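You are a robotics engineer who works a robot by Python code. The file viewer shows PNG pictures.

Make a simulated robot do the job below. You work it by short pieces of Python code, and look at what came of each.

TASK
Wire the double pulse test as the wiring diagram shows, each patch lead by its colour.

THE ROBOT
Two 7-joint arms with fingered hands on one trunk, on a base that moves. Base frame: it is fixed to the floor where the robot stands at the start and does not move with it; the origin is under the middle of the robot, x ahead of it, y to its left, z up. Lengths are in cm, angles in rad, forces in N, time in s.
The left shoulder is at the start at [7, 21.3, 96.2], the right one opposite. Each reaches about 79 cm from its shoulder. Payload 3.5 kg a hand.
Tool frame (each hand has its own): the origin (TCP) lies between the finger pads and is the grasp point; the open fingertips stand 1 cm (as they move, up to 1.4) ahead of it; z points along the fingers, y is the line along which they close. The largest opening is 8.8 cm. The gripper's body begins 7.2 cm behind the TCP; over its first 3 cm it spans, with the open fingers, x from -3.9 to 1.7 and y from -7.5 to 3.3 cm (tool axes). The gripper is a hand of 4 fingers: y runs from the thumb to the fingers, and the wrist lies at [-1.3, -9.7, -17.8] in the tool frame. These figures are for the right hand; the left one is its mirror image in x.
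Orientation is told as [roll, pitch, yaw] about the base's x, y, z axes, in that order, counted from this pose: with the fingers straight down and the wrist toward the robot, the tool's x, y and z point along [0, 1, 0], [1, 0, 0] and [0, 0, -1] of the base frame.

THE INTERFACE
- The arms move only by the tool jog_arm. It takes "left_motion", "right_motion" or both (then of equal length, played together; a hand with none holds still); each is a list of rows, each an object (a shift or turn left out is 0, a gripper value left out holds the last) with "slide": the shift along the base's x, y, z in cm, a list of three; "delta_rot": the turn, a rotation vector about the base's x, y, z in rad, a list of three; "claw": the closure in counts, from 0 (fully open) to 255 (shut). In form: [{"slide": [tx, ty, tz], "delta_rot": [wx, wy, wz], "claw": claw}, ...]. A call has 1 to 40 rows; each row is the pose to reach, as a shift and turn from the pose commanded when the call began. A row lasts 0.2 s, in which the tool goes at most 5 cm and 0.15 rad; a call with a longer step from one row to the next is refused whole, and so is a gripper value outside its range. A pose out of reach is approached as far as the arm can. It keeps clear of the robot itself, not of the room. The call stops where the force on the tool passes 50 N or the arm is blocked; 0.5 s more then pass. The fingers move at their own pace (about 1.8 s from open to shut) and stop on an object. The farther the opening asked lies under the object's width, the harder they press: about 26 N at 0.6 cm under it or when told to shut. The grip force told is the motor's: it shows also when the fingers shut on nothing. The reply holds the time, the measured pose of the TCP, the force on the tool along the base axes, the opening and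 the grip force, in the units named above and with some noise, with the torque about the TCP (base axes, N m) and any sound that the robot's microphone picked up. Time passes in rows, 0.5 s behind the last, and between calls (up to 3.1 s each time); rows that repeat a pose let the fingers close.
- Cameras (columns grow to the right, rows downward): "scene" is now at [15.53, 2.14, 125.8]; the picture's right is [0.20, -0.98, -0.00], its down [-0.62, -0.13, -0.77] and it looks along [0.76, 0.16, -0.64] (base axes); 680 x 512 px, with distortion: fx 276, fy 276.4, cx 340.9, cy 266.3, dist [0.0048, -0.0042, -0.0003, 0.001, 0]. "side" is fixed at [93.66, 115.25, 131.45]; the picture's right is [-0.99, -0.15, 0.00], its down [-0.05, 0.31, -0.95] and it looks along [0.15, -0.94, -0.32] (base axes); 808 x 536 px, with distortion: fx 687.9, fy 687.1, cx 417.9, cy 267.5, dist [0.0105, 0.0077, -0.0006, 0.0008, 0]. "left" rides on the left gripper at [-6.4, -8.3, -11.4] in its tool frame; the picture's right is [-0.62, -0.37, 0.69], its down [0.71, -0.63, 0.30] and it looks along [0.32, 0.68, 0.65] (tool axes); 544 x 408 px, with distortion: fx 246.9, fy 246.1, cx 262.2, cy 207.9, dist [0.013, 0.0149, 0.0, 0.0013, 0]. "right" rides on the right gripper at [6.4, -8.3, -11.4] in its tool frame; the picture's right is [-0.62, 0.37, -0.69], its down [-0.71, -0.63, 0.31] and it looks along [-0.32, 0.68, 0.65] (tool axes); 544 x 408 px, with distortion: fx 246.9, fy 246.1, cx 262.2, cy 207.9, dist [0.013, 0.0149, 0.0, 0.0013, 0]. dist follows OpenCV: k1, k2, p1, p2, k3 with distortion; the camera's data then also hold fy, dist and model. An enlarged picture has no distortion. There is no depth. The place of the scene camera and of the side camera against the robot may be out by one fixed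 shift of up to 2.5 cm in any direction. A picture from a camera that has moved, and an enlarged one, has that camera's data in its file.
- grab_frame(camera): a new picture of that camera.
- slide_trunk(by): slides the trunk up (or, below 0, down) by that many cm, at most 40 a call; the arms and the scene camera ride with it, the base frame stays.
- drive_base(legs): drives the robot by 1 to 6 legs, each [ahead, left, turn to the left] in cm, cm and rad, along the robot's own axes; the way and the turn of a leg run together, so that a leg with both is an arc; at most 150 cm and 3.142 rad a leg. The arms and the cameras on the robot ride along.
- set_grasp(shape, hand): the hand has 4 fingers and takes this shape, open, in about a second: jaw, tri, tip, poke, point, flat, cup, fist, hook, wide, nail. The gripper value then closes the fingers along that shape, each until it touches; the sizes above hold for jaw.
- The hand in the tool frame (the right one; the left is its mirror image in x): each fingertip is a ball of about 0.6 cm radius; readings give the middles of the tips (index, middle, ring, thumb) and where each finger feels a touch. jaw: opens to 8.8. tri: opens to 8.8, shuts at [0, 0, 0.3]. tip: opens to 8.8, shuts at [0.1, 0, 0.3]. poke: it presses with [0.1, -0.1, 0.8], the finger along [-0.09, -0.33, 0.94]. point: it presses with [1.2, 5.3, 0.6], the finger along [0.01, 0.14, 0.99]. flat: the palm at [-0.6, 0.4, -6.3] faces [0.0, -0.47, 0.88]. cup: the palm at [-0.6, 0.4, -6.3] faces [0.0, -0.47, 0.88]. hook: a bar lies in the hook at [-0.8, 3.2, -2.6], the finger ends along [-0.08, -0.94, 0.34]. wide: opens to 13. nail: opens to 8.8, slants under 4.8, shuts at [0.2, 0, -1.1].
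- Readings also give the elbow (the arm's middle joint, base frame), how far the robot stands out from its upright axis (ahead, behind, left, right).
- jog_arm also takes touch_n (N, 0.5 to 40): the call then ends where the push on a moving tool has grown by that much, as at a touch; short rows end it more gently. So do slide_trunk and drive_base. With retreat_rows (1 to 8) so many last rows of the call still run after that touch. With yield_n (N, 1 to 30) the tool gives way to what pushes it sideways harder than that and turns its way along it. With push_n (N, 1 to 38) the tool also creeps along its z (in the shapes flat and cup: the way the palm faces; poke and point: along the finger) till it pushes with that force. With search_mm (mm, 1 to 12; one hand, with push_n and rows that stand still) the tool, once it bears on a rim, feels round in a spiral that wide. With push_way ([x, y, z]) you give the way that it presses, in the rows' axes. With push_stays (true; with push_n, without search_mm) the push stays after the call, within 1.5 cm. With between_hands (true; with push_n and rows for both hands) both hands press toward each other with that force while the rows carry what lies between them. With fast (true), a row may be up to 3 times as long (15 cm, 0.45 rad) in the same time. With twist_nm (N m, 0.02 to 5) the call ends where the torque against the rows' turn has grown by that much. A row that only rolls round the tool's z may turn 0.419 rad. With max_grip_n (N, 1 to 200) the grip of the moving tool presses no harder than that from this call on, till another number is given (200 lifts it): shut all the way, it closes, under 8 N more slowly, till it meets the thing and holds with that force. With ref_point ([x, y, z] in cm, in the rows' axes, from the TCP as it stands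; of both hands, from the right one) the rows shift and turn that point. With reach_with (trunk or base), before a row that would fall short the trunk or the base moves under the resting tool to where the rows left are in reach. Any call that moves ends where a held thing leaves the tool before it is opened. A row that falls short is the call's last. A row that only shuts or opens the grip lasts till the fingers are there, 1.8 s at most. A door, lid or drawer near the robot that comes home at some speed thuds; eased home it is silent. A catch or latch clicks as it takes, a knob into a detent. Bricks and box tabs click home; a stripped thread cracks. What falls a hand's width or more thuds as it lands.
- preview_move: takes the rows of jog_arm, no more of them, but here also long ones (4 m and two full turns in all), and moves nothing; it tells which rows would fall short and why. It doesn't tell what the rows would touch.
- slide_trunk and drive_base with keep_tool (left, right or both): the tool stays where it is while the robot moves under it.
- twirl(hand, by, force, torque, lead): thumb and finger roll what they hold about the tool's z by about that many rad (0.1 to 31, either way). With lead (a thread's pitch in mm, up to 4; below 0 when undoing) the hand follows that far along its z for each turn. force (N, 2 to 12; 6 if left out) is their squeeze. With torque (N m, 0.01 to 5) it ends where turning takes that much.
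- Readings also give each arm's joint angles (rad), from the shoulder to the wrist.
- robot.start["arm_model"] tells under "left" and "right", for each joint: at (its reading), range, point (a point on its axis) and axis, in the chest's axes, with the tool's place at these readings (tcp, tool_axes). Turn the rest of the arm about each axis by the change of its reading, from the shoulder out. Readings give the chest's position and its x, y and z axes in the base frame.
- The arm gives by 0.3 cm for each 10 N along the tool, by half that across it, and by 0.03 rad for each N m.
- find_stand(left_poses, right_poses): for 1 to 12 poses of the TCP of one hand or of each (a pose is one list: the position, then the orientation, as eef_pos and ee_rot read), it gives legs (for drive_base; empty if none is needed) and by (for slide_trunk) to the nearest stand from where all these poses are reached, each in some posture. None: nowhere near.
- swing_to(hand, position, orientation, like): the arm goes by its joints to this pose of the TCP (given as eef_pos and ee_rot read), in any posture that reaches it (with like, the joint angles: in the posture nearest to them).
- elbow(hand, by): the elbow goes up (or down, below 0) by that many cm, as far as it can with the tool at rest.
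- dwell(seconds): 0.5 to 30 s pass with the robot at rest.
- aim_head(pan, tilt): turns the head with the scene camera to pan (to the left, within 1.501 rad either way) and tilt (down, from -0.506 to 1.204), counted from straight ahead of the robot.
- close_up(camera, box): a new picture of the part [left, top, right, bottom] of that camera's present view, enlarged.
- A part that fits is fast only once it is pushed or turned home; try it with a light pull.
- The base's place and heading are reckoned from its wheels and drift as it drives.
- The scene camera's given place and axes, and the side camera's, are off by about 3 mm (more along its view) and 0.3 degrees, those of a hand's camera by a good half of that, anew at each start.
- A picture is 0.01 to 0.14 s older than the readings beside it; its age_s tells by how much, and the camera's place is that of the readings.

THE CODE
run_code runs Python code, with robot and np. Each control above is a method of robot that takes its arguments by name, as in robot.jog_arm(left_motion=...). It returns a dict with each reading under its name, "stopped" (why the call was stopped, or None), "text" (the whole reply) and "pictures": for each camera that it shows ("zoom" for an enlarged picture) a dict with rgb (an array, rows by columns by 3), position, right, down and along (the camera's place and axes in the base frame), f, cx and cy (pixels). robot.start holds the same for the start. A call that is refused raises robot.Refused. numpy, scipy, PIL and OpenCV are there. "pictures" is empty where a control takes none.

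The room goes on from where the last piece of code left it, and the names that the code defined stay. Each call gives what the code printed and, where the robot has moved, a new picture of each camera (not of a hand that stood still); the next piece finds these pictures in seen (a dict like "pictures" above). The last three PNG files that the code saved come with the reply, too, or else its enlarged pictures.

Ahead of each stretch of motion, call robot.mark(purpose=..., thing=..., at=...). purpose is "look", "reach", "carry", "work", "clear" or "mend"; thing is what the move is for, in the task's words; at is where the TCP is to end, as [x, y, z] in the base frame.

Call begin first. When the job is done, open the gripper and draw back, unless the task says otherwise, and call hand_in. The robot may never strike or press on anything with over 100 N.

Request:
begin()

```text
The code runs in /workdir/runs/start0.
time_s: 0.0
left_eef_pos: [43.83, 16.77, 95.47]
left_ee_rot: [-0.001, -0.001, -0.002]
left_wrist_force: [0.2, 0.1, -0.2]
left_wrist_torque: [-0.01, 0.0, 0.01]
left_gripper_width: 8.74
left_grip_force: 0.1
left_shape: jaw
left_fingertips: [[-0.54, 4.86, 0.23], [0.86, 4.94, 0.35], [2.24, 4.99, 0.01], [0.06, -5.05, 0.07]]
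left_joint angles: [2.964, 0.532, 0.75, 2.164, 0.916, -0.319, -0.099]
left_elbow: [13.65, 34.64, 121.68]
right_eef_pos: [50.02, -20.28, 106.56]
right_ee_rot: [-0.001, 0.002, 0.0]
right_wrist_force: [-0.3, -0.3, -0.3]
right_wrist_torque: [0.01, -0.01, 0.01]
right_gripper_width: 8.75
right_grip_force: 0.1
right_shape: jaw
right_fingertips: [[0.49, 4.9, 0.19], [-0.94, 4.98, 0.31], [-2.27, 5.03, 0.04], [0.07, -5.07, 0.06]]
right_joint angles: [2.964, 0.379, 0.611, 1.609, 0.916, -0.66, -0.457]
right_elbow: [14.37, -30.88, 123.56]
trunk travel left (down, up): [-52.5, 31.5]
robot x, y, heading: [-0.34, -0.44, 0.002]
stands out: [56.3, 26.5, 42.0, 38.1]
chest position: [0.21, 0.04, 96.13]
chest axes: [[1.0, 0.0, -0.0022], [0.0, 1.0, -0.0001], [0.0022, 0.0001, 1.0]]
head pan, tilt: [0.204, 0.688]
at 0 s; pictures: scene, right, left, side
```

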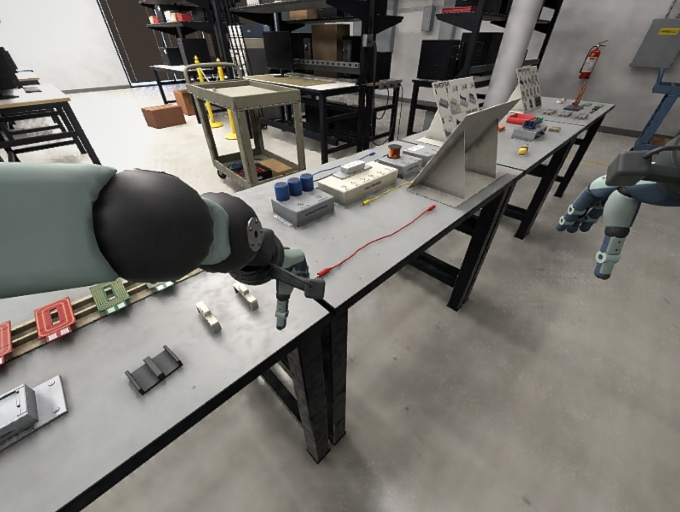

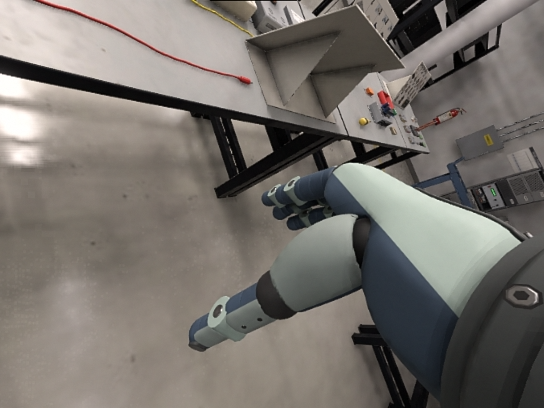

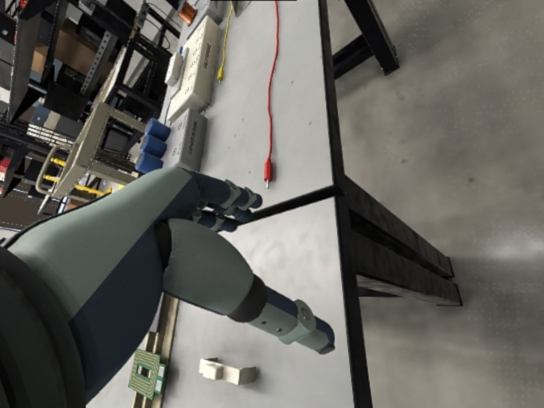

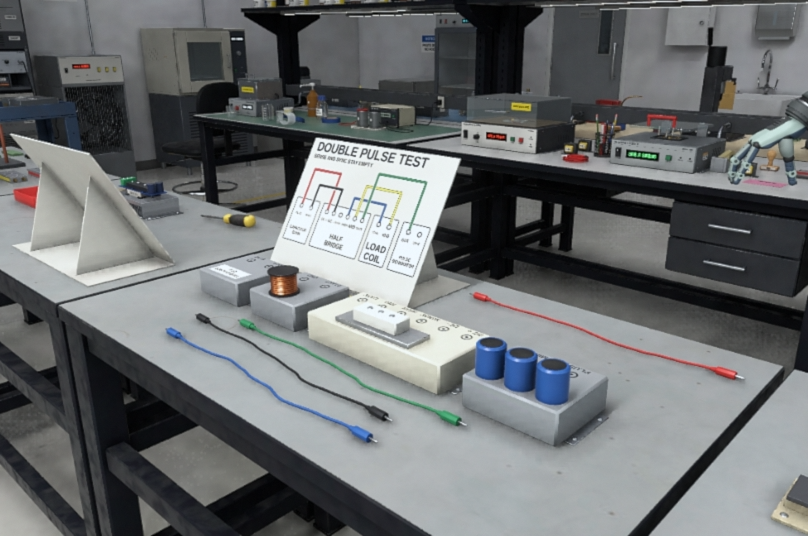

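```python
from PIL import Image
import json
def save(p,name):
    Image.fromarray(p['rgb']).save(name)
r=robot.close_up(camera='side',box=[270,130,470,310])
print(r['text']); print({k:v for k,v in r['pictures']['zoom'].items() if k!='rgb'}, r['pictures']['zoom']['rgb'].shape)
save(r['pictures']['zoom'],'z1.png')
r=robot.close_up(camera='side',box=[190,240,490,420]); save(r['pictures']['zoom'],'z2.png')
r=robot.close_up(camera='scene',box=[250,100,470,290]); save(r['pictures']['zoom'],'z3.png')
print(robot.start.keys())
print(robot.start['arm_model'])
```

```text
2.99 times; it has an f, cx and cy of its own
{'position': array([ 93.66, 115.25, 131.45]), 'right': array([-0.9881, -0.154 ,  0.    ]), 'down': array([-0.049 ,  0.3146, -0.948 ]), 'along': array([ 0.146 , -0.9367, -0.3184]), 'f': 2056.6, 'cx': 547.1, 'cy': 411.2, 'age_s': 0.106} (539, 808, 3)
dict_keys(['stopped', 'text', 'time_s', 'left_eef_pos', 'left_ee_rot', 'left_wrist_force', 'left_wrist_torque', 'left_gripper_width', 'left_grip_force', 'left_shape', 'left_fingertips', 'left_joint angles', 'left_elbow', 'right_eef_pos', 'right_ee_rot', 'right_wrist_force', 'right_wrist_torque', 'right_gripper_width', 'right_grip_force', 'right_shape', 'right_fingertips', 'right_joint angles', 'right_elbow', 'trunk travel left (down, up)', 'robot x, y, heading', 'stands out', 'chest position', 'chest axes', 'head pan, tilt', 'pictures', 'arm_model'])
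{'left': {'at': [2.96392, 0.53267, 0.75032, 2.16473, 0.91595, -0.31887, -0.10001], 'range': [[-1.15192, 2.96706], [-0.40143, 2.56563], [-2.56563, 2.56563], [0.03491, 2.51327], [-1.46608, 1.46608], [-2.00713, 2.00713], [-3.00197, 3.00197]], 'point': [[6.79, 14.53, 0.03], [6.79, 21.28, 0.03], [8.12, 25.78, 7.54], [13.48, 34.57, 25.68], [27.58, 17.75, 21.45], [33.54, 17.97, 17.36], [36.87, 17.97, 12.99]], 'axis': [[0.0, -1.0, -0.0001], [-0.9846, 0.0, 0.1746], [-0.1504, -0.5078, -0.8482], [0.6065, 0.6302, -0.4848], [0.5615, 0.0922, 0.8223], [0.077, -0.9953, 0.059], [-0.6063, 0.0002, 0.7953]], 'slides': [False, False, False, False, False, False, False], 'tcp': [43.32, 16.72, -0.37], 'tool_axes': [[0.0023, 1.0, 0.0015], [1.0, -0.0023, 0.0056], [0.0056, 0.0015, -1.0]]}, 'right': {'at': [2.96427, 0.37874, 0.61052, 1.60937, 0.9156, -0.65973, -0.45675], 'range': [[-1.15192, 2.96706], [-0.40143, 2.56563], [-2.56563, 2.56563], [0.03491, 2.51327], [-1.46608, 1.46608], [-2.00713, 2.00713], [-3.00197, 3.00197]], 'point': [[6.79, -14.55, 0.03], [6.79, -21.29, 0.03], [8.22, -24.57, 8.13], [14.01, -30.67, 27.22], [33.11, -19.56, 30.55], [39.73, -21.52, 28.4], [43.06, -21.52, 24.02]], 'axis': [[0.0, -1.0, -0.0001], [0.9847, 0.0, -0.1743], [0.1619, -0.3698, 0.9149], [-0.5118, 0.7612, 0.3983], [-0.1943, 0.349, -0.9167], [-0.3517, -0.8972, -0.2671], [0.6045, 0.0002, -0.7966]], 'slides': [False, False, False, False, False, False, False], 'tcp': [49.48, -20.25, 10.65], 'tool_axes': [[0.0003, 1.0, 0.0005], [1.0, -0.0003, 0.0034], [0.0034, 0.0005, -1.0]]}}
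at 0 s; pictures: z1.png, z2.png, z3.png
```

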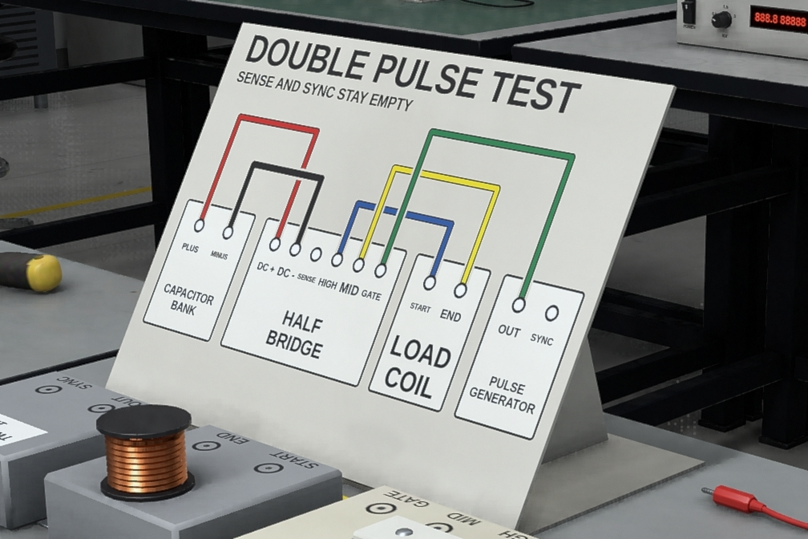

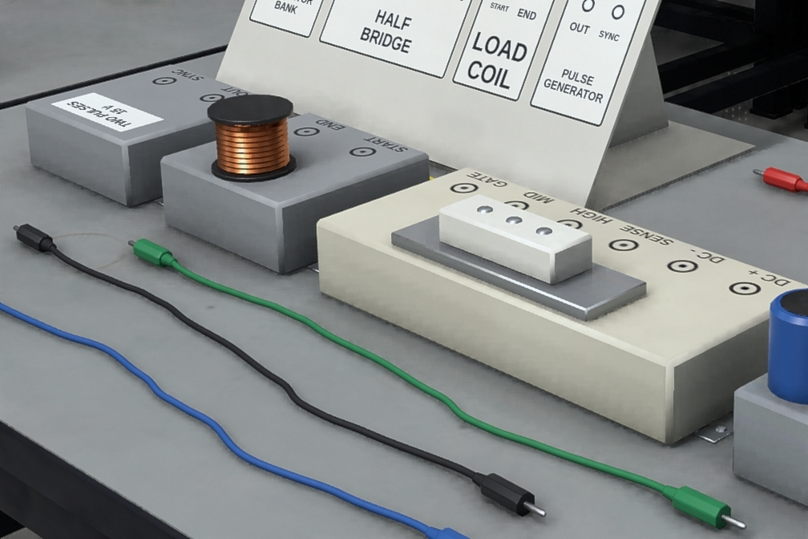

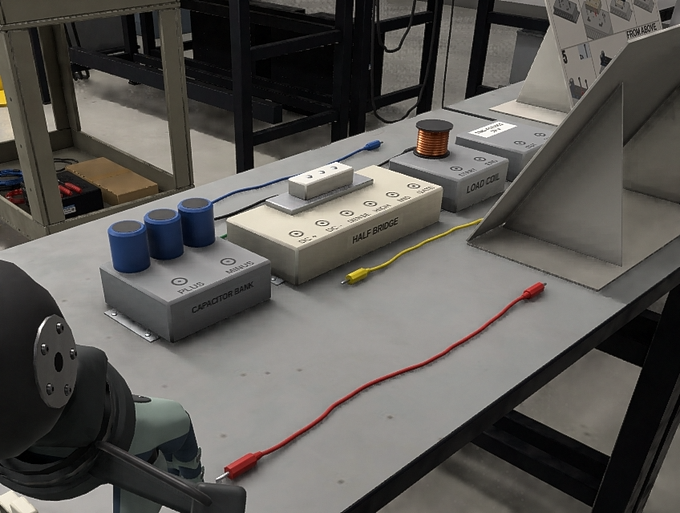

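```python
import cv2
from scipy.spatial.transform import Rotation as Rot
np.set_printoptions(precision=3,suppress=True,linewidth=150)
print({k:v for k,v in robot.start['pictures']['scene'].items() if k!='rgb'})
def ray(p,u,v):
    if p.get('dist') is not None and np.any(np.array(p['dist'])!=0):
        K=np.array([[p['f'],0,p['cx']],[0,p.get('fy',p['f']),p['cy']],[0,0,1.]])
        x,y=cv2.undistortPoints(np.array([[[u,v]]],float),K,np.array(p['dist'],float))[0,0]
    else:
        x=(u-p['cx'])/p['f']; y=(v-p['cy'])/p.get('fy',p['f'])
    d=np.array(p['along'])+x*np.array(p['right'])+y*np.array(p['down'])
    return np.array(p['position'],float),d/np.linalg.norm(d)
def proj(p,X):
    X=np.atleast_2d(np.array(X,float))-np.array(p['position'])
    c=np.stack([X@np.array(p['right']),X@np.array(p['down']),X@np.array(p['along'])],1)
    K=np.array([[p['f'],0,p['cx']],[0,p.get('fy',p['f']),p['cy']],[0,0,1.]])
    d=np.array(p['dist'],float) if p.get('dist') is not None else np.zeros(5)
    return cv2.projectPoints(c,np.zeros(3),np.zeros(3),K,d)[0][:,0].squeeze()
def onz(p,u,v,z):
    o,d=ray(p,u,v); return o+d*(z-o[2])/d[2]
def tri(*obs):
    A=np.zeros((3,3));b=np.zeros(3);rs=[]
    for p,u,v in obs:
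        o,d=ray(p,u,v);M=np.eye(3)-np.outer(d,d);A+=M;b+=M@o;rs.append((o,M))
    X=np.linalg.solve(A,b)
    return X,[round(float(np.linalg.norm(M@(X-o))),2) for o,M in rs]
Z={}
def zoom(cam,box,name):
    r=robot.close_up(camera=cam,box=[int(b) for b in box]); p=r['pictures']['zoom']; Z[name]=p; save(p,name+'.png'); return p
zoom('side',[190,240,490,420],'s1');zoom('side',[430,270,770,490],'s2');zoom('scene',[250,100,470,290],'c1')
zoom('side',[140,290,500,470],'s3');zoom('scene',[300,130,450,240],'c2')
```

```text
{'position': array([ 15.53,   2.14, 125.8 ]), 'right': array([ 0.203, -0.979, -0.   ]), 'down': array([-0.623, -0.129, -0.771]), 'along': array([ 0.755,  0.157, -0.636]), 'f': 276.0, 'cx': 340.9, 'cy': 266.3, 'fy': 276.4, 'dist': array([ 0.005, -0.004, -0.   ,  0.001,  0.   ]), 'model': 'radial', 'age_s': 0.041}
at 0 s; pictures: c1.png, s3.png, c2.png
```

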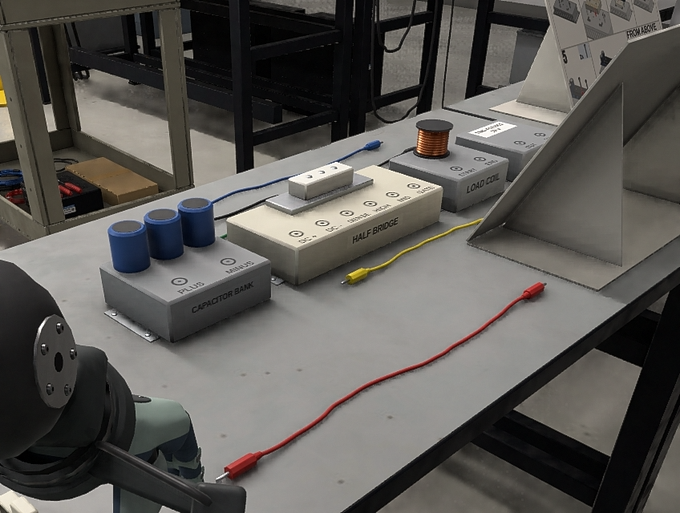

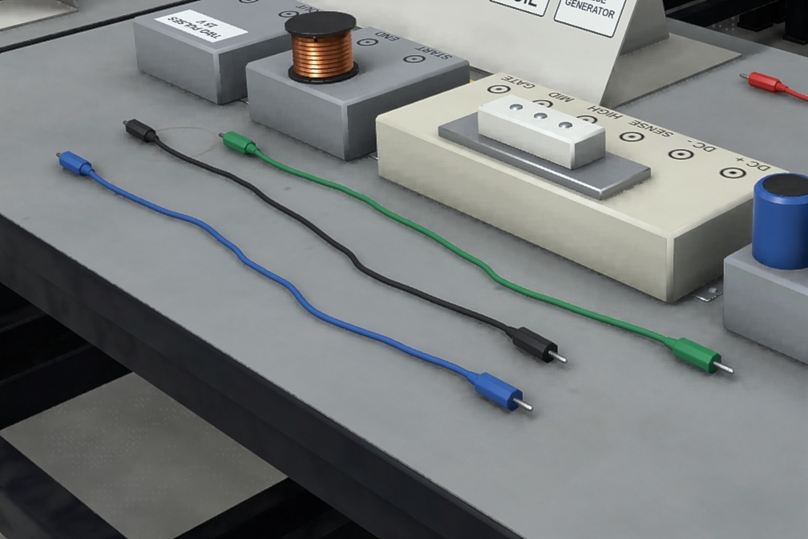

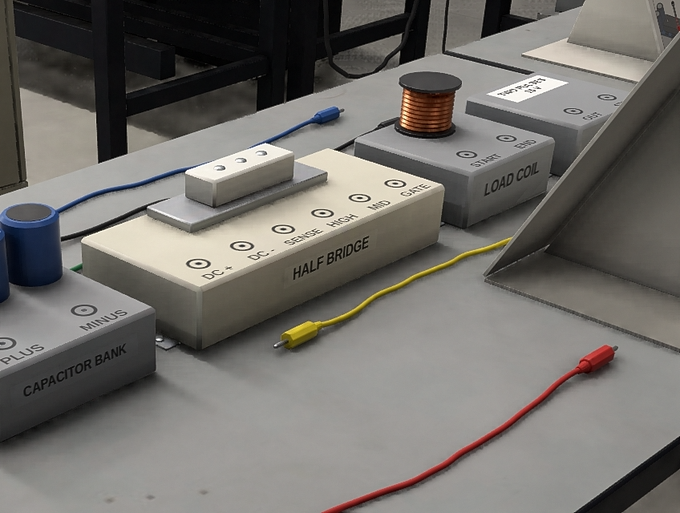

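View /workdir/runs/start0/s2.png

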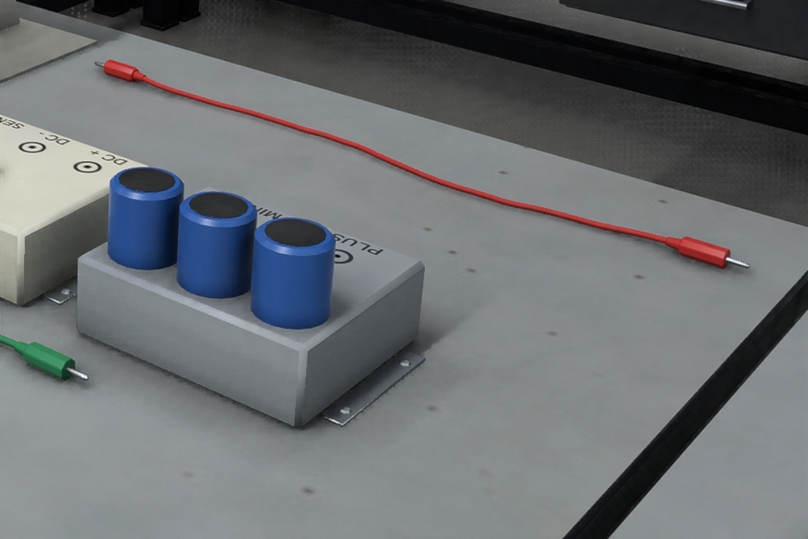

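```python
s1,s3,c1,c2,s2=Z['s1'],Z['s3'],Z['c1'],Z['c2'],Z['s2']
for n,a,b in [('DC+',(745,289),(198,264)),('DC-',(682,266),(241,246)),('SENSE',(623,245),(282,229)),('GATE',(464,188),(395,183.5)),('START',(362,152),(467,154.5)),('END',(307,131),(506,138.5)),('SYNC',(165,81),(607,97))]:
    print(n,tri((s1,*a),(c2,*b)))
print('blue far',tri((s3,74,162),(c2,328,115)))
print('red far',tri((s3,764,82),(c2,596,359)))
print('board corner',tri((s3,741,55),(c1,599,290)))
```

```text
DC+ (array([101.139,  19.019,  87.88 ]), [0.02, 0.02])
DC- (array([105.024,  16.491,  87.902]), [0.02, 0.02])
SENSE (array([108.883,  13.952,  87.901]), [0.03, 0.03])
GATE (array([120.46 ,   6.177,  87.857]), [0.04, 0.04])
START (array([128.91 ,   0.553,  87.803]), [0.06, 0.06])
END (array([133.85 ,  -2.755,  87.846]), [0.11, 0.11])
SYNC (array([148.137, -12.263,  87.8  ]), [0.09, 0.09])
blue far (array([151.56 ,  15.063,  83.367]), [0.14, 0.14])
red far (array([100.882, -10.053,  83.478]), [0.02, 0.02])
board corner (array([103.53 , -17.964,  83.008]), [0.02, 0.02])
at 0 s; pictures: none, as the robot has not moved
```

```python
ang=np.arctan2(-12.263-19.019,148.137-101.139); print(np.degrees(ang))
U=np.array([np.cos(ang),np.sin(ang),0]);V=np.array([-np.sin(ang),np.cos(ang),0]);O=np.array([101.139,19.019,0])
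def toB(X): X=np.array(X,float)-O; return np.array([X@U,X@V,X[2]])
def frB(b): return O+b[0]*U+b[1]*V+np.array([0,0,b[2]])
ZT=82.9
P0=robot.start['pictures']
def topview(p,z,ur=(-50,90),vr=(-50,50),s=7,name=None,grid=10):
    us=np.arange(ur[0],ur[1],1/s);vs=np.arange(vr[1],vr[0],-1/s)
    uu,vv=np.meshgrid(us,vs)
    X=O+uu.reshape(-1,1)*U+vv.reshape(-1,1)*V+np.array([0,0,z])
    q=proj(p,X).astype(np.float32)
    dep=(X-p['position'])@p['along']; q[dep<1]=-10
    im=cv2.remap(p['rgb'],q[:,0].reshape(uu.shape),q[:,1].reshape(uu.shape),cv2.INTER_CUBIC).copy()
    if grid:
        for u in range(int(np.ceil(ur[0]/grid)*grid),int(ur[1]),grid):
            x=int((u-ur[0])*s);cv2.line(im,(x,0),(x,8),(255,0,255),1);cv2.putText(im,str(u),(x+2,20),0,0.4,(255,0,255),1)
            for v in range(int(np.ceil(vr[0]/grid)*grid),int(vr[1]),grid):
                y=int((vr[1]-v)*s);cv2.circle(im,(x,y),1,(255,0,255),-1);cv2.putText(im,str(v),(2,y),0,0.4,(255,0,255),1)
    if name: Image.fromarray(im).save(name+'.png')
    return im
topview(P0['side'],ZT,name='t1');topview(P0['scene'],ZT,name='t2')
print('robot',toB([0,0,0]))
for n,p,u,v in [('redA tip',s2,749,266),('redA front',s2,727,259),('redA back',s2,680,246),('redB back',s2,137,74),('redB front',s2,106,67),('blueA tip',s3,532,408),('blueA front',s3,514,399),('blueA back',s3,479,382),('blkA tip',s3,566,360),('blkA f',s3,550,352),('blkA b',s3,517,336),('grnA tip',s3,732,371),('grnA f',s3,713,363),('grnA b',s3,677,347),('blueB',s3,74,162),('blkB',s3,140,130),('grnB',s3,238,143),('yelA',c2,300,334)]:
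    print(n,toB(onz(p,u,v,ZT+.55)))
for n,p,u,v,z in [('PLUS',c1,179,281,87.87),('MINUS',c1,229,261,87.87),('OUT',c2,573,111,87.85),('HIGH',c2,321,213,87.88),('MID',c2,359,198,87.88),('tableNL',P0['side'],785,367,ZT),('tableFR',P0['side'],58,305,ZT),('tableF',P0['side'],445,535,ZT),('brd',c2,484,280,ZT),('brd',c1,599,290,ZT),('brd',s1,216,79,ZT)]:
    print(n,toB(onz(p,u,v,z)))
```

```text
-33.64784680573612
robot [-73.656 -71.872   0.   ]
redA tip [-33.441 -23.872  83.45 ]
redA front [-32.107 -23.908  83.45 ]
redA back [-29.28  -23.713  83.45 ]
redB back [ 14.494 -24.692  83.45 ]
redB front [ 17.33  -24.251  83.45 ]
blueA tip [-5.448 24.471 83.45 ]
blueA front [-4.054 24.521 83.45 ]
blueA back [-1.302 24.658 83.45 ]
blkA tip [-3.303 19.596 83.45 ]
blkA f [-1.976 19.598 83.45 ]
blkA b [ 0.799 19.642 83.45 ]
grnA tip [-11.24   13.956  83.45 ]
grnA f [-9.874 14.024 83.45 ]
grnA b [-7.152 14.083 83.45 ]
blueB [44.323 24.588 83.45 ]
blkB [46.234 17.82  83.45 ]
grnB [38.22  14.038 83.45 ]
yelA [ 3.806 -6.89  83.45 ]
PLUS [-17.868   0.283  87.87 ]
MINUS [-10.705   0.171  87.87 ]
OUT [49.963 -0.203 87.85 ]
HIGH [13.82  0.06 87.88]
MID [18.418 -0.033 87.88 ]
tableNL [-36.292 -33.22   82.9  ]
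tableFR [73.407 32.25  82.9  ]
tableF [-22.236  31.157  82.9  ]
brd [ 22.372 -10.309  82.9  ]
brd [ 22.733 -29.371  82.9  ]
brd [ 67.026 -11.955  82.9  ]
at 0 s; pictures: t1.png, t2.png
```

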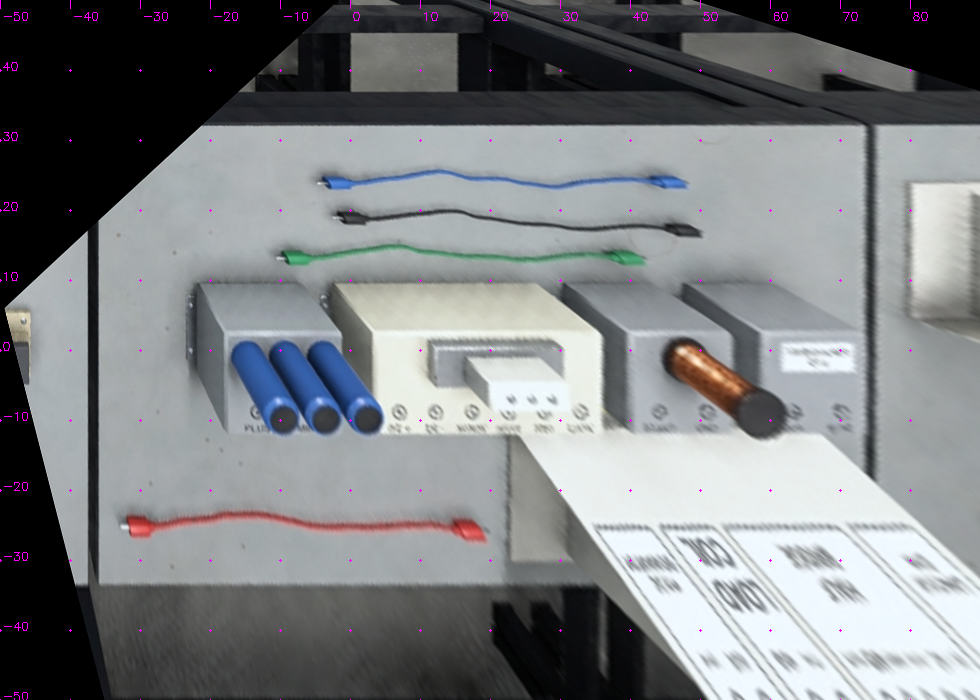

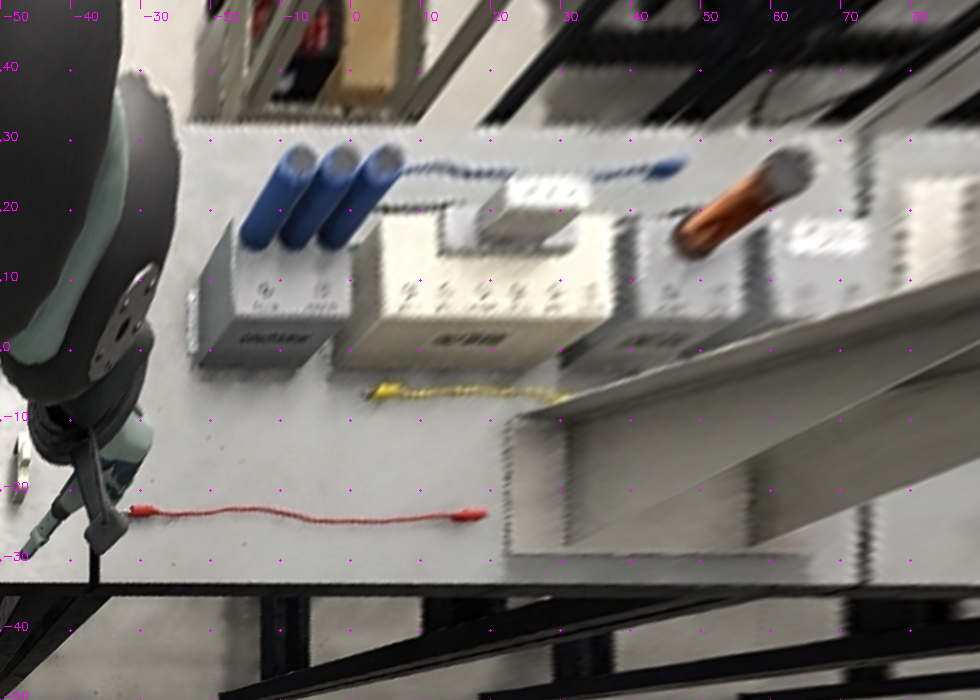

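```python
import time
zoom('scene',[530,130,680,290],'h1');zoom('side',[690,80,808,200],'h2');zoom('scene',[180,190,360,340],'h3')
# board top corners
print('board top L',toB(tri((P0['side'],461,158),(P0['scene'],466,115))[0]),tri((P0['side'],461,158),(P0['scene'],466,115))[1])
print('board top R',toB(tri((P0['side'],316,138),(P0['scene'],519,99))[0]),tri((P0['side'],316,138),(P0['scene'],519,99))[1])
for n,u,v in [('leg near',318,462),('leg near2',339,443),('leg R',455,311),('leg R2',519,238),('leg R3',557,193),('cart',262,196),('cart',232,190)]:
    print(n,toB(onz(P0['scene'],u,v,0)))
print(toB(onz(P0['scene'],614,104,ZT)))
for b in [(-2.7,24.6,83.5),(44,24.6,83.5),(-30,-24,83.5)]:
    r=robot.find_stand(right_poses=[list(frB(b))+[0,0,ang+np.pi/2]]); print(r['text'])
```

```text
board top L [ 22.086 -25.159 109.572] [0.13, 0.13]
board top R [ 64.109 -24.685 109.169] [0.39, 0.39]
leg near [-44.285 -30.923   0.   ]
leg near2 [-33.994 -31.975   0.   ]
leg R [ 64.173 -30.727   0.   ]
leg R2 [173.642 -29.14    0.   ]
leg R3 [291.013 -26.366   0.   ]
cart [ 67.178 185.689   0.   ]
cart [ 52.174 221.062   0.   ]
[287.506 -33.349  82.9  ]
legs: [[82.5, -7.5, 0.0], [0.0, 0.0, 1.047]]
by: 10.0
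legs: [[82.5, -7.5, 0.0], [0.0, 0.0, 1.047]]
by: 10.0
legs: [[15.0, 0.0, 0.0]]
by: 0.0
at 0 s; pictures: scene, side, h1.png, h2.png, h3.png
```

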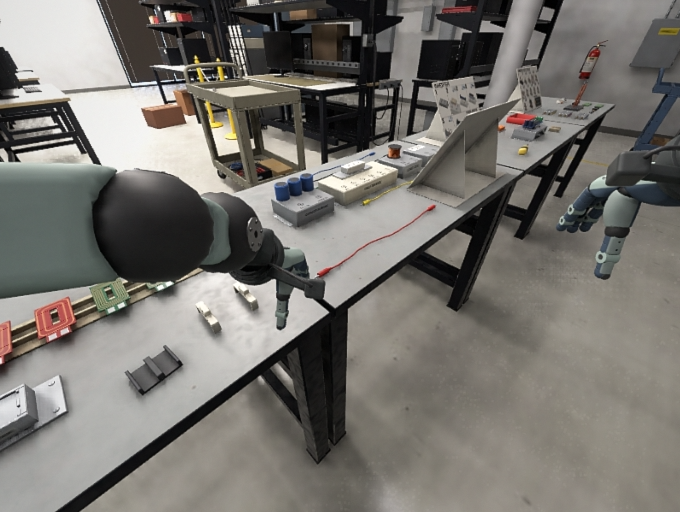

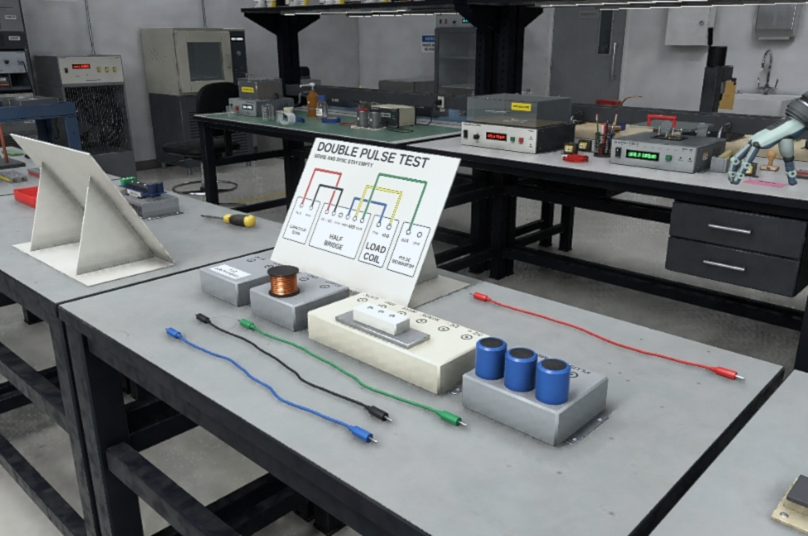

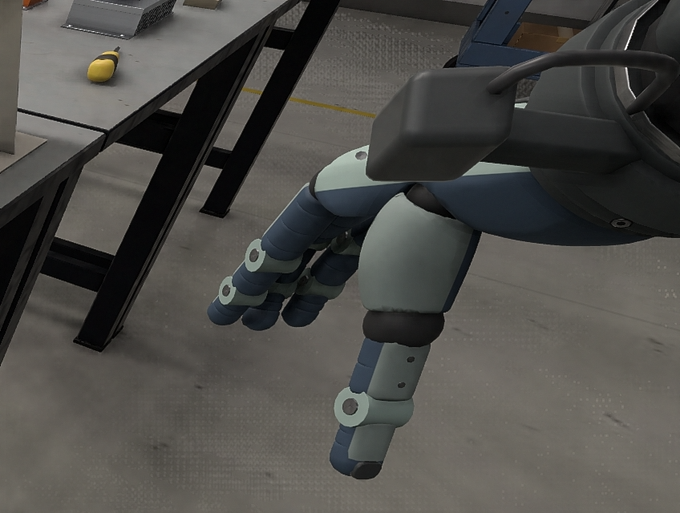

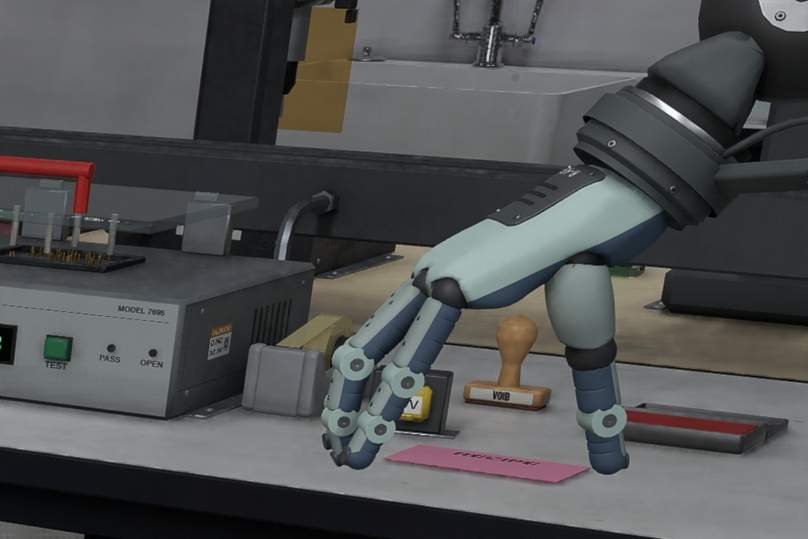

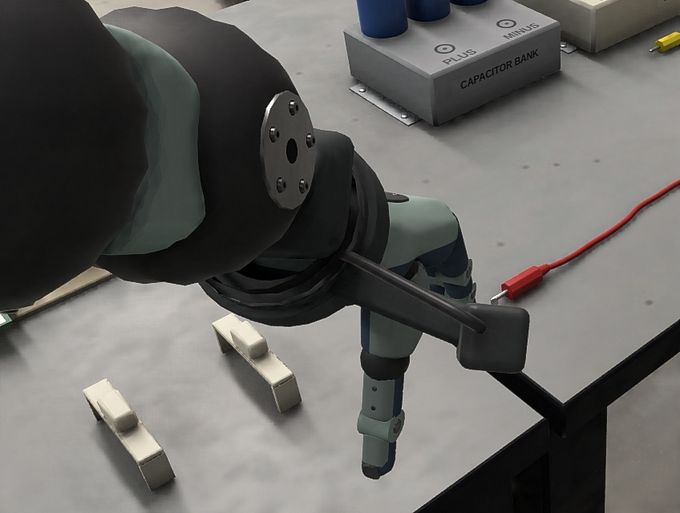

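```python
robot.mark(purpose='reach',thing='red patch lead',at=list(frB([15.9,-24.5,83.5])))
r=robot.set_grasp(shape='tip',hand='right'); print(r['text'])
zoom('scene',[530,130,680,290],'h1');zoom('side',[690,80,808,200],'h2')
```

```text
time_s: 0.9
left_eef_pos: [43.83, 16.75, 95.52]
left_ee_rot: [-0.001, 0.0, -0.002]
left_wrist_force: [0.8, -0.8, -0.3]
left_wrist_torque: [-0.02, 0.02, 0.0]
left_gripper_width: 8.74
left_grip_force: 0.1
left_shape: jaw
left_fingertips: [[-0.54, 4.86, 0.23], [0.86, 4.94, 0.35], [2.24, 4.99, 0.01], [0.06, -5.05, 0.07]]
left_joint angles: [2.964, 0.532, 0.75, 2.162, 0.916, -0.321, -0.101]
left_elbow: [13.65, 34.64, 121.68]
right_eef_pos: [50.04, -20.3, 106.6]
right_ee_rot: [-0.001, 0.002, 0.0]
right_wrist_force: [0.5, -0.8, -0.4]
right_wrist_torque: [0.03, -0.01, 0.03]
right_gripper_width: 8.62
right_grip_force: 0.0
right_shape: tip
right_fingertips: [[0.09, 4.84, 0.19], [-0.77, -0.24, -3.61], [-2.12, -0.57, -4.26], [0.07, -5.07, 0.06]]
right_joint angles: [2.964, 0.377, 0.609, 1.606, 0.916, -0.663, -0.459]
right_elbow: [14.27, -30.77, 123.66]
trunk travel left (down, up): [-52.5, 31.5]
robot x, y, heading: [-0.34, -0.44, 0.002]
stands out: [55.6, 26.5, 41.9, 38.1]
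chest position: [0.21, 0.04, 96.13]
chest axes: [[1.0, 0.0, -0.0022], [0.0, 1.0, -0.0001], [0.0022, 0.0001, 1.0]]
head pan, tilt: [0.204, 0.688]
at 1 s; pictures: scene, side, h1.png, h2.png
```

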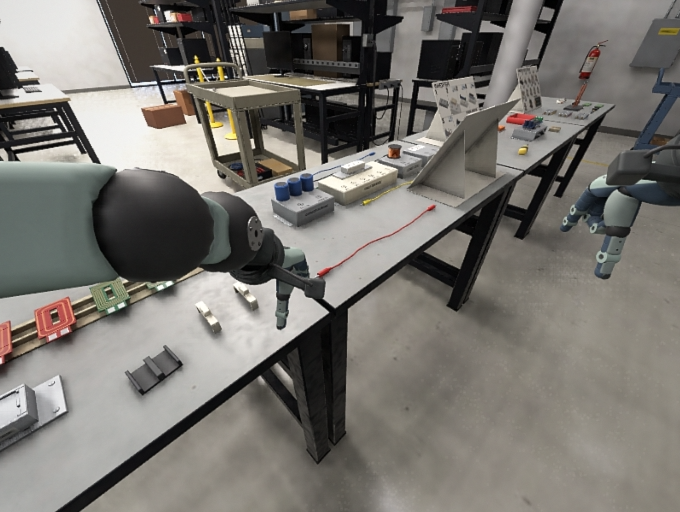

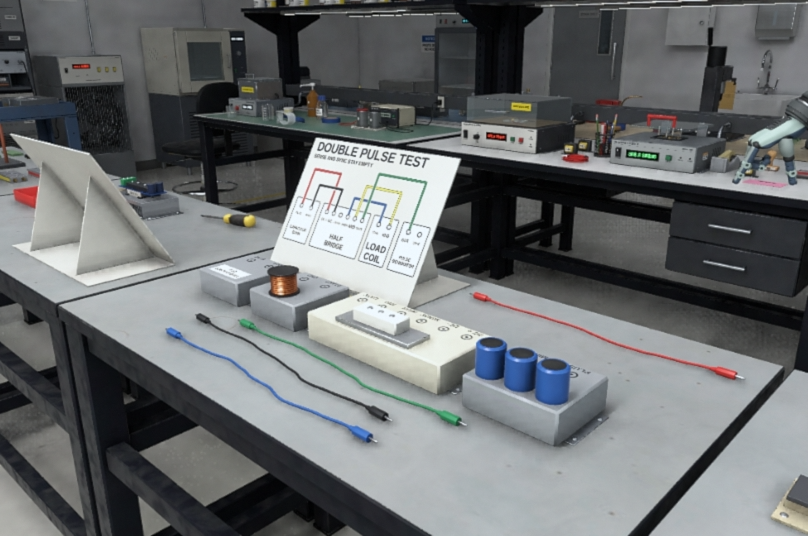

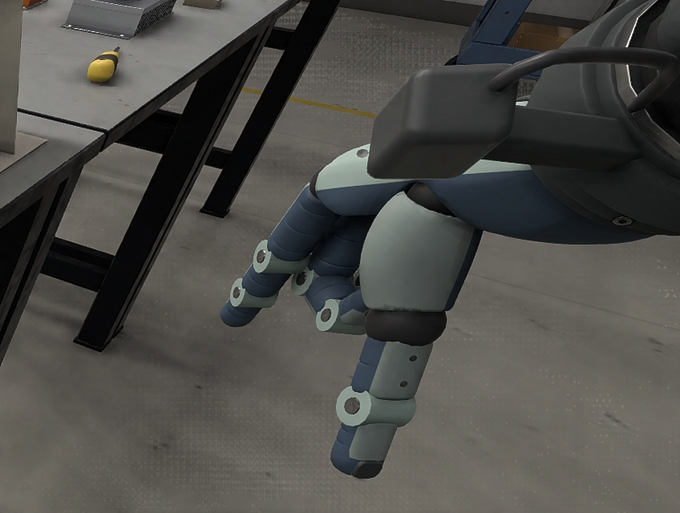

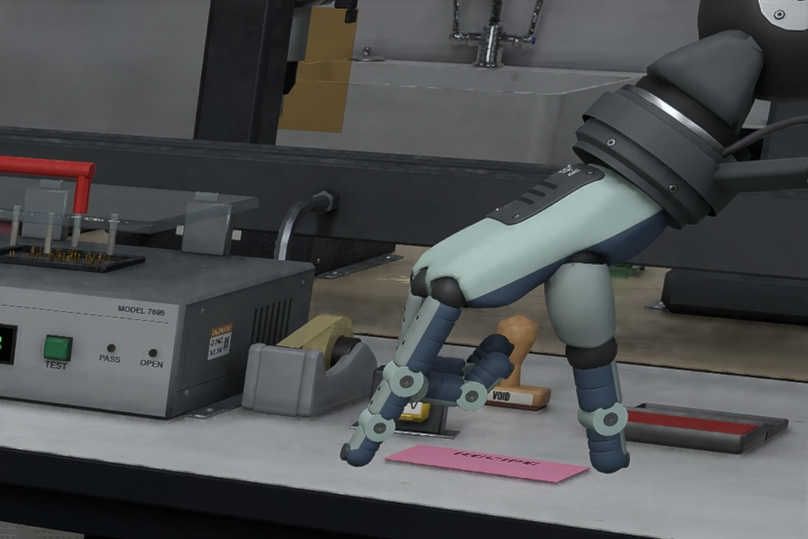

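```python
robot.mark(purpose='look',thing='floor between base and bench')
r=robot.aim_head(pan=0.0,tilt=1.2); print(r['text'])
p=robot.grab_frame(camera='scene')['pictures']['scene']; print({k:v for k,v in p.items() if k!='rgb'})
```

```text
time_s: 2.2
left_eef_pos: [43.83, 16.75, 95.46]
left_ee_rot: [-0.001, 0.0, -0.002]
left_wrist_force: [-0.2, 0.3, -0.2]
left_wrist_torque: [0.03, 0.0, 0.0]
left_gripper_width: 8.74
left_grip_force: 0.0
left_shape: jaw
left_fingertips: [[-0.54, 4.86, 0.23], [0.86, 4.94, 0.35], [2.24, 4.99, 0.01], [0.06, -5.05, 0.07]]
left_joint angles: [2.964, 0.532, 0.75, 2.164, 0.916, -0.319, -0.099]
left_elbow: [13.65, 34.64, 121.68]
right_eef_pos: [50.04, -20.3, 106.6]
right_ee_rot: [-0.001, 0.002, 0.0]
right_wrist_force: [-0.3, -0.2, -1.0]
right_wrist_torque: [0.0, -0.01, 0.01]
right_gripper_width: 8.62
right_grip_force: 0.0
right_shape: tip
right_fingertips: [[0.09, 4.84, 0.19], [-0.8, -0.33, -3.88], [-2.06, -0.56, -4.69], [0.07, -5.07, 0.06]]
right_joint angles: [2.964, 0.377, 0.609, 1.606, 0.916, -0.663, -0.459]
right_elbow: [14.27, -30.77, 123.66]
trunk travel left (down, up): [-52.5, 31.5]
robot x, y, heading: [-0.34, -0.44, 0.002]
stands out: [55.6, 26.5, 42.0, 38.1]
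chest position: [0.21, 0.03, 96.13]
chest axes: [[1.0, 0.0, -0.0022], [0.0, 1.0, 0.0], [0.0022, 0.0, 1.0]]
head pan, tilt: [0.002, 1.201]
{'position': array([ 11.76,   0.02, 121.36]), 'right': array([ 0.002, -1.   ,  0.   ]), 'down': array([-0.933, -0.002, -0.36 ]), 'along': array([ 0.36 ,  0.001, -0.933]), 'f': 276.0, 'cx': 340.9, 'cy': 266.3, 'fy': 276.4, 'dist': array([ 0.005, -0.004, -0.   ,  0.001,  0.   ]), 'model': 'radial', 'age_s': 0.041}
at 2 s; pictures: scene, side
```

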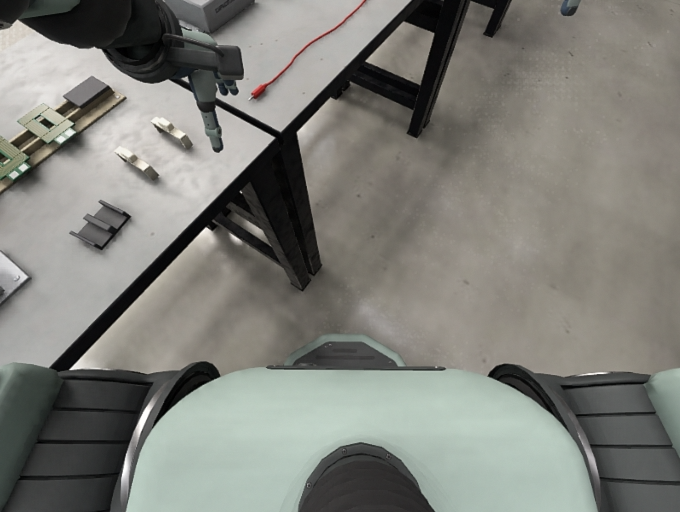

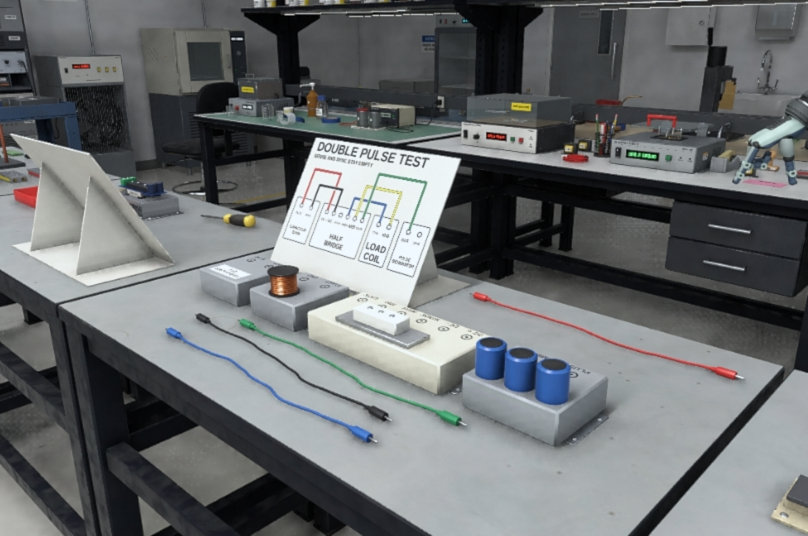

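```python
Pdown=p
def pb(n,X): print(n,toB(X))
ZB=87.87
for n,p,u,v,z in [('HB backL top',s1,675,365,ZB),('HB backR top',s1,317,221,ZB),('HB frontL top',c2,199,293,ZB),('HB frontR top',c2,444,187,ZB),('HB frontL bot',c2,198,349,ZT),('HB frontR bot',c2,438,241,ZT),
 ('cap backL',s2,304,348,ZB),('cap backR',s2,78,260,ZB),('cap frontL',s2,424,262,ZB),('cap frontR',c1,270,262,ZB),('coil backL',s1,281,208,ZB),('coil backR',s1,161,161,ZB),('coil frontL',s1,429,153,ZB),('pg backL',s1,127,145,ZB),('pg backR',s1,25,103,ZB)]:
    pb(n,onz(p,u,v,z))
for n,a,b in [('cap1',(s2,294,232),(c1,125,226)),('cap3',(s2,147,180),(c1,195,203)),('coil',(s1,250,107),(c2,430,81)),('mod screw1',(s1,544,231),(c2,219,167)),('mod screw3',(s1,484,209),(c2,262,153)),('mod corner',(s1,554,254),(c2,186,172)),('plate corner',(s1,586,312),(c2,147,207)),('plate corner2',(s1,647,282),(c2,190,226))]:
    X,e=tri(a,b);print(n,toB(X),e)
print(toB(onz(Pdown,257,93,ZT+.6)),toB(onz(Pdown,278,137,ZT)))
print(onz(Pdown,340,334,25),onz(Pdown,340,367,100))
h2=Z['h2']
TR=np.array([[0,1,0],[1,0,0],[0,0,-1.]]).T
print(proj(h2,np.array(r['right_eef_pos'])+(TR@np.array(r['right_fingertips']).T).T))
```

```text
HB backL top [-3.295  9.898 87.87 ]
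HB backR top [25.855  9.969 87.87 ]
HB frontL top [-3.361 -3.466 87.87 ]
HB frontR top [25.306 -3.398 87.87 ]
HB frontL bot [-2.467 -2.515 82.9  ]
HB frontR bot [26.119 -2.968 82.9  ]
cap backL [-22.129   9.956  87.87 ]
cap backR [-7.548 10.278 87.87 ]
cap frontL [-22.128  -2.757  87.87 ]
cap frontR [-7.537 -3.324 87.87 ]
coil backL [29.224 10.134 87.87 ]
coil backR [41.969 10.318 87.87 ]
coil frontL [29.832 -2.922 87.87 ]
pg backL [46.369 10.068 87.87 ]
pg backR [59.684  9.984 87.87 ]
cap1 [-19.425   7.139  92.517] [0.03, 0.03]
cap3 [-9.727  6.985 92.448] [0.05, 0.05]
coil [36.315  6.846 92.007] [0.13, 0.13]
mod screw1 [ 9.178  6.851 90.94 ] [0.01, 0.01]
mod screw3 [14.124  6.81  90.885] [0.03, 0.03]
mod corner [ 6.974  8.326 90.681] [0.05, 0.05]
plate corner [ 3.638  9.293 88.539] [0.05, 0.05]
plate corner2 [ 3.536  4.34  88.58 ] [0.07, 0.07]
[-30.899 -23.734  83.5  ] [-36.951 -33.56   82.9  ]
[24.179  0.353 25.   ] [ 12.167   0.088 100.   ]
[[350.294 433.775]
 [490.465 336.07 ]
 [489.838 311.887]
 [603.652 437.718]]
at 2 s; pictures: none, as the robot has not moved
```

```python
pl=zoom('left',[225,135,315,205],'pl');ps=zoom('side',[335,410,405,456],'ps');pc=zoom('scene',[200,50,310,135],'pc')
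print({k:v for k,v in pl.items() if k!='rgb'})
```

```text
{'position': array([ 35.36,  10.24, 107.03]), 'right': array([-0.369, -0.619, -0.694]), 'down': array([-0.629,  0.716, -0.304]), 'along': array([ 0.684,  0.324, -0.653]), 'f': 1441.0, 'cx': 226.5, 'cy': 426.3, 'age_s': 0.021}
at 2 s; pictures: pl.png, ps.png, pc.png
```

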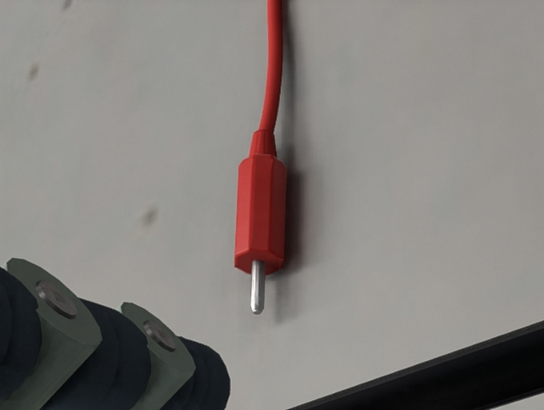

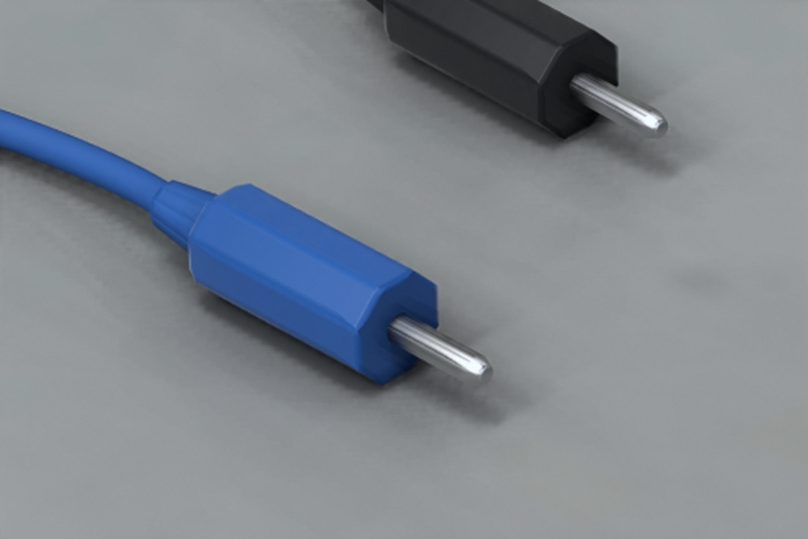

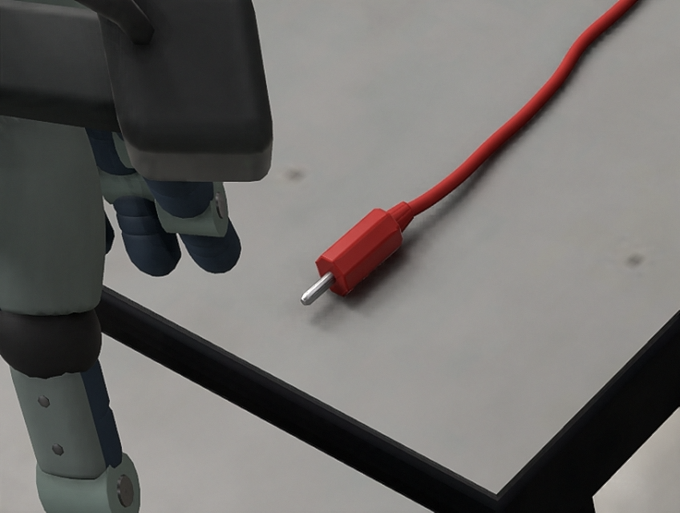

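```python
pr=zoom('side',[695,352,755,392],'pr')
for n,a,b in [('tip',(258,310),(304,301)),('front',(258.5,262),(331.5,277)),('neck end',(265,132),(409,210))]:
    X,e=tri((pl,*a),(pc,*b));print(n,X,toB(X),e, 'in side',proj(pr,X))
X,_=tri((pl,258.5,262),(pc,331.5,277));print('width',(286-234)/pl['f']*((X-pl['position'])@pl['along']), 'pin',13/pl['f']*((X-pl['position'])@pl['along']))
for n,u,v,z in [('tip',488,373,83.55),('front',398,327,83.55),('neck',161,203,83.55),('topfront',393,275,84.2),('topback',236,189,84.2)]: print(n,toB(onz(ps,u,v,z)))
```

```text
tip [77.103 24.272 70.306] [-22.92   -8.945  70.306] [0.47, 0.47] in side [-963.946 1593.456]
front [82.333 24.344 67.431] [-18.606  -5.987  67.431] [0.29, 0.29] in side [-1467.998  1773.12 ]
neck end [84.41  20.223 69.528] [-14.594  -8.267  69.528] [0.22, 0.22] in side [-1663.19   1386.612]
width 2.2582572723125898 pin 0.5645643180781474
tip [-5.622 24.618 83.55 ]
front [-4.257 24.654 83.55 ]
neck [-0.484 24.711 83.55 ]
topfront [-4.227 24.68  84.2  ]
topback [-1.683 24.651 84.2  ]
at 2 s; pictures: pr.png
```

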